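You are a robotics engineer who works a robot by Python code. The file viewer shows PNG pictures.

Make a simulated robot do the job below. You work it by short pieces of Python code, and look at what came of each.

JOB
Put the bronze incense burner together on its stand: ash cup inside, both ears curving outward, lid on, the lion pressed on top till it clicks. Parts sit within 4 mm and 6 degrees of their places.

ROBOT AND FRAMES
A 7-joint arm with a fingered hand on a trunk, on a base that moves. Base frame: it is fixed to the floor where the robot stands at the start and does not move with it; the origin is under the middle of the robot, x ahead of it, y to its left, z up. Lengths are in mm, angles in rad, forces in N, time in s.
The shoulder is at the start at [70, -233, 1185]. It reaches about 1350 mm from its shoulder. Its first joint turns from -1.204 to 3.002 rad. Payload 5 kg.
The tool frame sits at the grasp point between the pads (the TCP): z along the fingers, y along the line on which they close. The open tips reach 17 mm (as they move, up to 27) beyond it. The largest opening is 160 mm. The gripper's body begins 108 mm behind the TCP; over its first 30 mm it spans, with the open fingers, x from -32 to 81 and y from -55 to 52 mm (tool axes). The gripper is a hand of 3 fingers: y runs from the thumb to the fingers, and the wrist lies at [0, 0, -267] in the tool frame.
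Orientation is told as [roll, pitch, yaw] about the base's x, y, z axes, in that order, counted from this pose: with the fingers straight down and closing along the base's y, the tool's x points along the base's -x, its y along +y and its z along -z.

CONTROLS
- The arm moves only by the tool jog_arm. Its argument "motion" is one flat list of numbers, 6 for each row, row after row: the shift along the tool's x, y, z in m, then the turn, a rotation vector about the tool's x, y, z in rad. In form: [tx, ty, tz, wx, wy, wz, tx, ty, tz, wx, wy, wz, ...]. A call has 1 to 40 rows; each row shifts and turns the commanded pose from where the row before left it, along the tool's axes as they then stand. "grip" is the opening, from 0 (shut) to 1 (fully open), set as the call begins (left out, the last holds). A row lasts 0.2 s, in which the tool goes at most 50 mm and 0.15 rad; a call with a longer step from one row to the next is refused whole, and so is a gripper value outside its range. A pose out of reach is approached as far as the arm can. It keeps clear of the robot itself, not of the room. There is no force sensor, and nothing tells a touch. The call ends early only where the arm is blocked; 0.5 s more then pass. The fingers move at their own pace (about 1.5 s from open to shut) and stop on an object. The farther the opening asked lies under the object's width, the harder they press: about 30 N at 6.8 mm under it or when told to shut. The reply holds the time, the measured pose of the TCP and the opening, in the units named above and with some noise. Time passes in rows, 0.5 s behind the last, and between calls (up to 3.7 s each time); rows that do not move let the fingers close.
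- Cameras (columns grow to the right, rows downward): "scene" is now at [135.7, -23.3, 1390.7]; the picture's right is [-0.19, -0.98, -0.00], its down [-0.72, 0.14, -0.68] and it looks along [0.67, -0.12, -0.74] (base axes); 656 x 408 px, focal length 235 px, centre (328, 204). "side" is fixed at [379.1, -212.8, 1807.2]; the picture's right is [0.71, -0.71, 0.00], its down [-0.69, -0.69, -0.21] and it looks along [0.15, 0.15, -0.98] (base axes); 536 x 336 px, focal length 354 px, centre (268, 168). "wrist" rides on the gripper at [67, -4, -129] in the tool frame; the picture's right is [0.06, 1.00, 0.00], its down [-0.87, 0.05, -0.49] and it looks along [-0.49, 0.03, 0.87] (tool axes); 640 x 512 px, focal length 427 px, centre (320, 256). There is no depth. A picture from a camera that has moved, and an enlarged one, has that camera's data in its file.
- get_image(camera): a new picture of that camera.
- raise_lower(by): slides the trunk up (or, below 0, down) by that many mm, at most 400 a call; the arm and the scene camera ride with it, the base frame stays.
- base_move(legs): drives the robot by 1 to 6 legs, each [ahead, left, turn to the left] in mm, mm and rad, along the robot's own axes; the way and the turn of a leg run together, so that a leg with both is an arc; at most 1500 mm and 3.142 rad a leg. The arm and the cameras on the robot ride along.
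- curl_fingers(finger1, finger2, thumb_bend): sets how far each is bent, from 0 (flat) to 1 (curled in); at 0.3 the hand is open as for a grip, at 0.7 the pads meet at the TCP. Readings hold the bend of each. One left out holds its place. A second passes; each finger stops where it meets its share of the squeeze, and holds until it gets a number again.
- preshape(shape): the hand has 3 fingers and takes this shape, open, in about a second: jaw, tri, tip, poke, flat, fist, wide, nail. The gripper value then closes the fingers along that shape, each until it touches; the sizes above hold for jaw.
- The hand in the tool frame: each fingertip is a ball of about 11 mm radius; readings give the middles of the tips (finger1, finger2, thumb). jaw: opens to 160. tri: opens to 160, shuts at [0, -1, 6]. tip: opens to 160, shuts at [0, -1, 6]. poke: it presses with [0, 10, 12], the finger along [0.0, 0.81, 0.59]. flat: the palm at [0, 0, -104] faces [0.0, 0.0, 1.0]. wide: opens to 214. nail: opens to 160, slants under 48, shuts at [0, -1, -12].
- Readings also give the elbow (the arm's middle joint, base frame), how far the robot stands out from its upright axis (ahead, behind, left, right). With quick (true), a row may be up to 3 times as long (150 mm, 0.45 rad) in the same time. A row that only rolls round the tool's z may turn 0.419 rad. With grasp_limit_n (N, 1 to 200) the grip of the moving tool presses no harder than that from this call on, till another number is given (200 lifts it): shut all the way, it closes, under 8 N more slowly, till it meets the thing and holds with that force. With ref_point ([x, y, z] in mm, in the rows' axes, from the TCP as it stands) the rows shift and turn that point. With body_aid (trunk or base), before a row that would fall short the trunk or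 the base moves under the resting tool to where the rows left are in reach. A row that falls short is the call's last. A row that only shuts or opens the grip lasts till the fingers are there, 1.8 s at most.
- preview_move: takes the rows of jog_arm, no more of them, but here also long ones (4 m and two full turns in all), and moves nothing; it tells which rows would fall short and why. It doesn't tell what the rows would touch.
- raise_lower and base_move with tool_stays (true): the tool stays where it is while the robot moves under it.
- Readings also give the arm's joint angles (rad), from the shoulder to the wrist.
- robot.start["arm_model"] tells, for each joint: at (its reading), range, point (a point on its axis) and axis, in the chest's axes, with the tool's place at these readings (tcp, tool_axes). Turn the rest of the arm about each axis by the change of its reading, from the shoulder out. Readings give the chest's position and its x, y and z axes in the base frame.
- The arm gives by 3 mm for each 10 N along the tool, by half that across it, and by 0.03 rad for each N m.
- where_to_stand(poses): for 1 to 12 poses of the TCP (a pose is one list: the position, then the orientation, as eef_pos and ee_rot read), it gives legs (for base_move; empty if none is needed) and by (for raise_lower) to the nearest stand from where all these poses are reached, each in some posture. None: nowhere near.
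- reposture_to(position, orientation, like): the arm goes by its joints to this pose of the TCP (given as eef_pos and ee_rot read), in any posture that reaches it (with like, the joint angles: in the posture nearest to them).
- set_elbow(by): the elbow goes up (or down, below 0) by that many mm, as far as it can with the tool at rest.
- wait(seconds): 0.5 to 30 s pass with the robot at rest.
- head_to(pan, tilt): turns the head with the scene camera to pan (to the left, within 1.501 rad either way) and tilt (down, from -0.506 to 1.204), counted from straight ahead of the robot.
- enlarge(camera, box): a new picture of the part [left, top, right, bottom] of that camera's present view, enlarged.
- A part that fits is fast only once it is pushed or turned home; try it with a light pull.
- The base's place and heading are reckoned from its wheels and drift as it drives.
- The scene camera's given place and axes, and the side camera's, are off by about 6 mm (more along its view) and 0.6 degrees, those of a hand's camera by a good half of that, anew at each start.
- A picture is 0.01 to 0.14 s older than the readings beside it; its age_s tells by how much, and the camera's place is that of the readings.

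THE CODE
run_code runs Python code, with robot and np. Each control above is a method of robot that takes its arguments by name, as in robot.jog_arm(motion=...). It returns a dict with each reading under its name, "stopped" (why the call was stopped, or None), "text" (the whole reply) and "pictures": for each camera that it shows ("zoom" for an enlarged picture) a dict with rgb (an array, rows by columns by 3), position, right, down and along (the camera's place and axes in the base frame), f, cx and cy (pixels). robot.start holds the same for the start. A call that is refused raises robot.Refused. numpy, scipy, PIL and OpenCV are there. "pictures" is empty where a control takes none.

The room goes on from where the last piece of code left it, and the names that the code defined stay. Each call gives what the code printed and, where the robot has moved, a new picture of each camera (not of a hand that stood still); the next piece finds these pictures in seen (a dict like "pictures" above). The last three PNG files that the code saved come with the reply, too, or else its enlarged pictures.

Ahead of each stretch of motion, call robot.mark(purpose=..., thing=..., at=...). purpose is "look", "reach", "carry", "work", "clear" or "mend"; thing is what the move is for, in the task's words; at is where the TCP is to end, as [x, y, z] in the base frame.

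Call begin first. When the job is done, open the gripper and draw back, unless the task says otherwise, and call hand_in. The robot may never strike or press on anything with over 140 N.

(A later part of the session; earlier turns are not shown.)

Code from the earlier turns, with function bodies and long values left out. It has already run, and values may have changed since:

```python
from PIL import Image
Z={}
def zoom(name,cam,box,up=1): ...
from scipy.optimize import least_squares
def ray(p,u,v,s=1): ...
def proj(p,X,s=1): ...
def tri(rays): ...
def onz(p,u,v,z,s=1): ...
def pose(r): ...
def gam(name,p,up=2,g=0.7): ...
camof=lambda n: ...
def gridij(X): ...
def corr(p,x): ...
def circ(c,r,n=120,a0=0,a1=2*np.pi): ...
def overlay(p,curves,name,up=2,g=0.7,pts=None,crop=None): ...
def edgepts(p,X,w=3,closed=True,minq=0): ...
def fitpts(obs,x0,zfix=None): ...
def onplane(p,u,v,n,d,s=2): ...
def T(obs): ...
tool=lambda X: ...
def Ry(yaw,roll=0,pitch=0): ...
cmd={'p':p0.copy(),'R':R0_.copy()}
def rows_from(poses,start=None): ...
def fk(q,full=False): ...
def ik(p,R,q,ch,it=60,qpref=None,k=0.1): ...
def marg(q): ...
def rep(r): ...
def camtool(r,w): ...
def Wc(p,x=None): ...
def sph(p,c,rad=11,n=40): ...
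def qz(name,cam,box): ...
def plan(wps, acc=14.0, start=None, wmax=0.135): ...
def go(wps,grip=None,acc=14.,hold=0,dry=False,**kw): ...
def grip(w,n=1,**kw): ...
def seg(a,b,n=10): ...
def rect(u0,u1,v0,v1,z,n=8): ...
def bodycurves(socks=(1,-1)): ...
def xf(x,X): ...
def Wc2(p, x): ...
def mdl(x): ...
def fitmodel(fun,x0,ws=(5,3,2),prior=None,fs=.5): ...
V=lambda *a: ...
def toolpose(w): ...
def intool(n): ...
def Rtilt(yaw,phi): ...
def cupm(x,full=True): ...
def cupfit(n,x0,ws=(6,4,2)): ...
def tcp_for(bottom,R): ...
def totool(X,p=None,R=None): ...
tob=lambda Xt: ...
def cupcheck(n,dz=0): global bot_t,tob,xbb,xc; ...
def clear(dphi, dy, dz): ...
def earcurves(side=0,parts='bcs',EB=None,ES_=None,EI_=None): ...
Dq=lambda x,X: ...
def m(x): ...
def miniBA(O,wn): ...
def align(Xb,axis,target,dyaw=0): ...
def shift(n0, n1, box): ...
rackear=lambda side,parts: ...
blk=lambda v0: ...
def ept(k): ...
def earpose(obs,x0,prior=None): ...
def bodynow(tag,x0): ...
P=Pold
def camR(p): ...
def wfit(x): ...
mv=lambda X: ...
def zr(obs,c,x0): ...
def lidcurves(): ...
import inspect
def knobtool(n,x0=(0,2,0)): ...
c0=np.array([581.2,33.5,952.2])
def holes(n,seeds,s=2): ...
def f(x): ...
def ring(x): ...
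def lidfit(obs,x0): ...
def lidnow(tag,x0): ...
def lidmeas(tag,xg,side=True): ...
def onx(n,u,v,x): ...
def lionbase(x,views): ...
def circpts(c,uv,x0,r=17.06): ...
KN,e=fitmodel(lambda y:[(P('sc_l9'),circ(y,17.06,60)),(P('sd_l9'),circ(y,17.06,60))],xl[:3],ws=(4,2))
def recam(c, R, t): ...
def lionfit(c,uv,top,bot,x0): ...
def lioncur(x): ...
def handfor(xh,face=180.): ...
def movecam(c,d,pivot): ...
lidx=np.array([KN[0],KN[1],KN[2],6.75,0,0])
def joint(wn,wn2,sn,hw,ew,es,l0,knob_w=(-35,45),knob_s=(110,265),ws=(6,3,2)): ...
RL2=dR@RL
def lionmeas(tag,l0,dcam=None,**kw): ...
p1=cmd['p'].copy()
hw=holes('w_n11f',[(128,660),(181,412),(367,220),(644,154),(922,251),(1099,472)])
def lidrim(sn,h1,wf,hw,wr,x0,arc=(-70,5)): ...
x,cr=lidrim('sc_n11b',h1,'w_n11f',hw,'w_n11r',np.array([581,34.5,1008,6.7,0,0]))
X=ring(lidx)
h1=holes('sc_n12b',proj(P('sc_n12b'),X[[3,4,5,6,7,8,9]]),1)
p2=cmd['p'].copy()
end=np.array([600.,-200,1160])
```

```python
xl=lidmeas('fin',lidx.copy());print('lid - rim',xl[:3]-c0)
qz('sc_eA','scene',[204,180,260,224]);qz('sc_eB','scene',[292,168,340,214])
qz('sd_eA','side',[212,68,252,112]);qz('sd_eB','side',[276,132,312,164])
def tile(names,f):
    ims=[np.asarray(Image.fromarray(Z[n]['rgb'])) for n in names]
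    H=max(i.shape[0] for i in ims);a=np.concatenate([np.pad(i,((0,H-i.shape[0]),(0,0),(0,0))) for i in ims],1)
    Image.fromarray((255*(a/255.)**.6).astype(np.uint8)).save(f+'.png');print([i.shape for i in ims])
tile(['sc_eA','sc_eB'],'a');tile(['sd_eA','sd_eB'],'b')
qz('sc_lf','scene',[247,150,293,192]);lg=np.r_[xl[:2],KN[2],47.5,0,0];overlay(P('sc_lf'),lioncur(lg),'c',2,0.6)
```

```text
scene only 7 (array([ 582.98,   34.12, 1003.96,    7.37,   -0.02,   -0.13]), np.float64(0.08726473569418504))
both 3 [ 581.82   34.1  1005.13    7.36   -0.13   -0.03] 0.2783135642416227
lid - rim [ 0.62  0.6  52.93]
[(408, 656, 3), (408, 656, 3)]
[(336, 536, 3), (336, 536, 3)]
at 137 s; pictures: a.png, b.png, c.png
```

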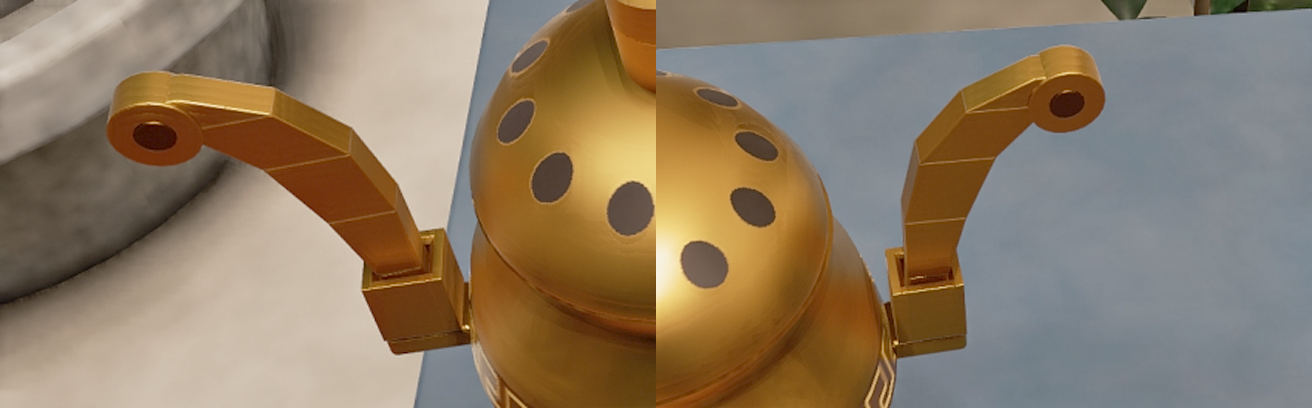

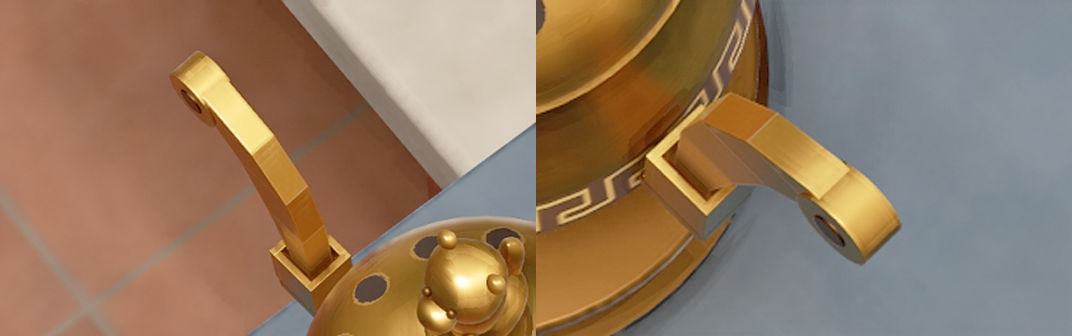

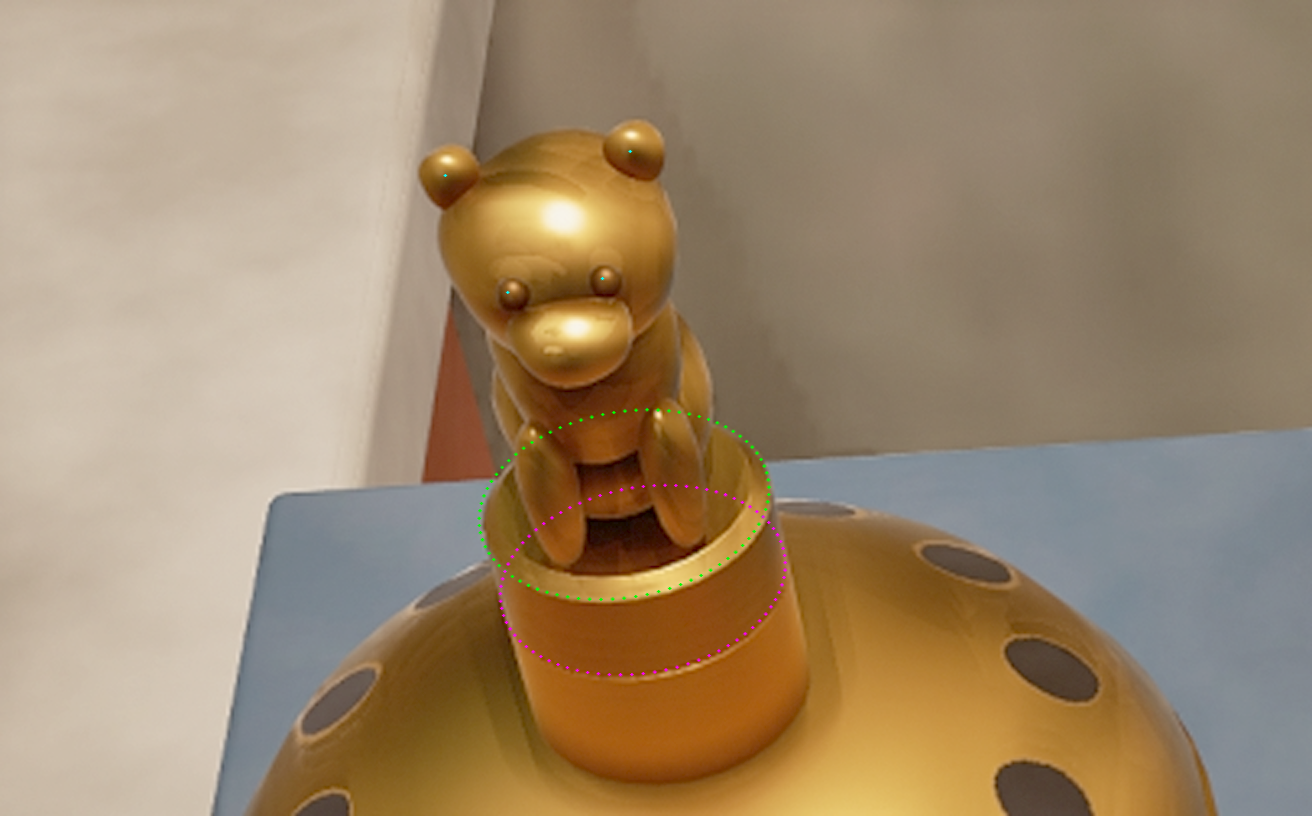

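```python
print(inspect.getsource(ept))
import re
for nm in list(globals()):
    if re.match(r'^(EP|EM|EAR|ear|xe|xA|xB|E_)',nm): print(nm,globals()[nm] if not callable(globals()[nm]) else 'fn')
eA=tri([ray(P('sc_eA'),155,135,1),ray(P('sd_eA'),191,101,1)]);eB=tri([ray(P('sc_eB'),1066-656,104,1),ray(P('sd_eB'),829-536,231,1)])
print(eA,eB);print(eA[0]-c0,eB[0]-c0)
```

```text
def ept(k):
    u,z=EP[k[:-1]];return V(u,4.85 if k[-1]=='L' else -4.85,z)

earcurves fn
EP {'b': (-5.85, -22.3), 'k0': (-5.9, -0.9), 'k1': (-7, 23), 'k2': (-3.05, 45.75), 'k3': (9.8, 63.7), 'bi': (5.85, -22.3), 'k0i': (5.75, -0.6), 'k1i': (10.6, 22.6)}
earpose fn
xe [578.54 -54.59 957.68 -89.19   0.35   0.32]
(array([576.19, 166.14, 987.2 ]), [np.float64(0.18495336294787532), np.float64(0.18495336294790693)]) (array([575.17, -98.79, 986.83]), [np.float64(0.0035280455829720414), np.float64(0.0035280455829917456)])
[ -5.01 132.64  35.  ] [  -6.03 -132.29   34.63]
at 137 s; pictures: none, as the robot has not moved
```

Request:
hand_in()

```text
Handed in.
```

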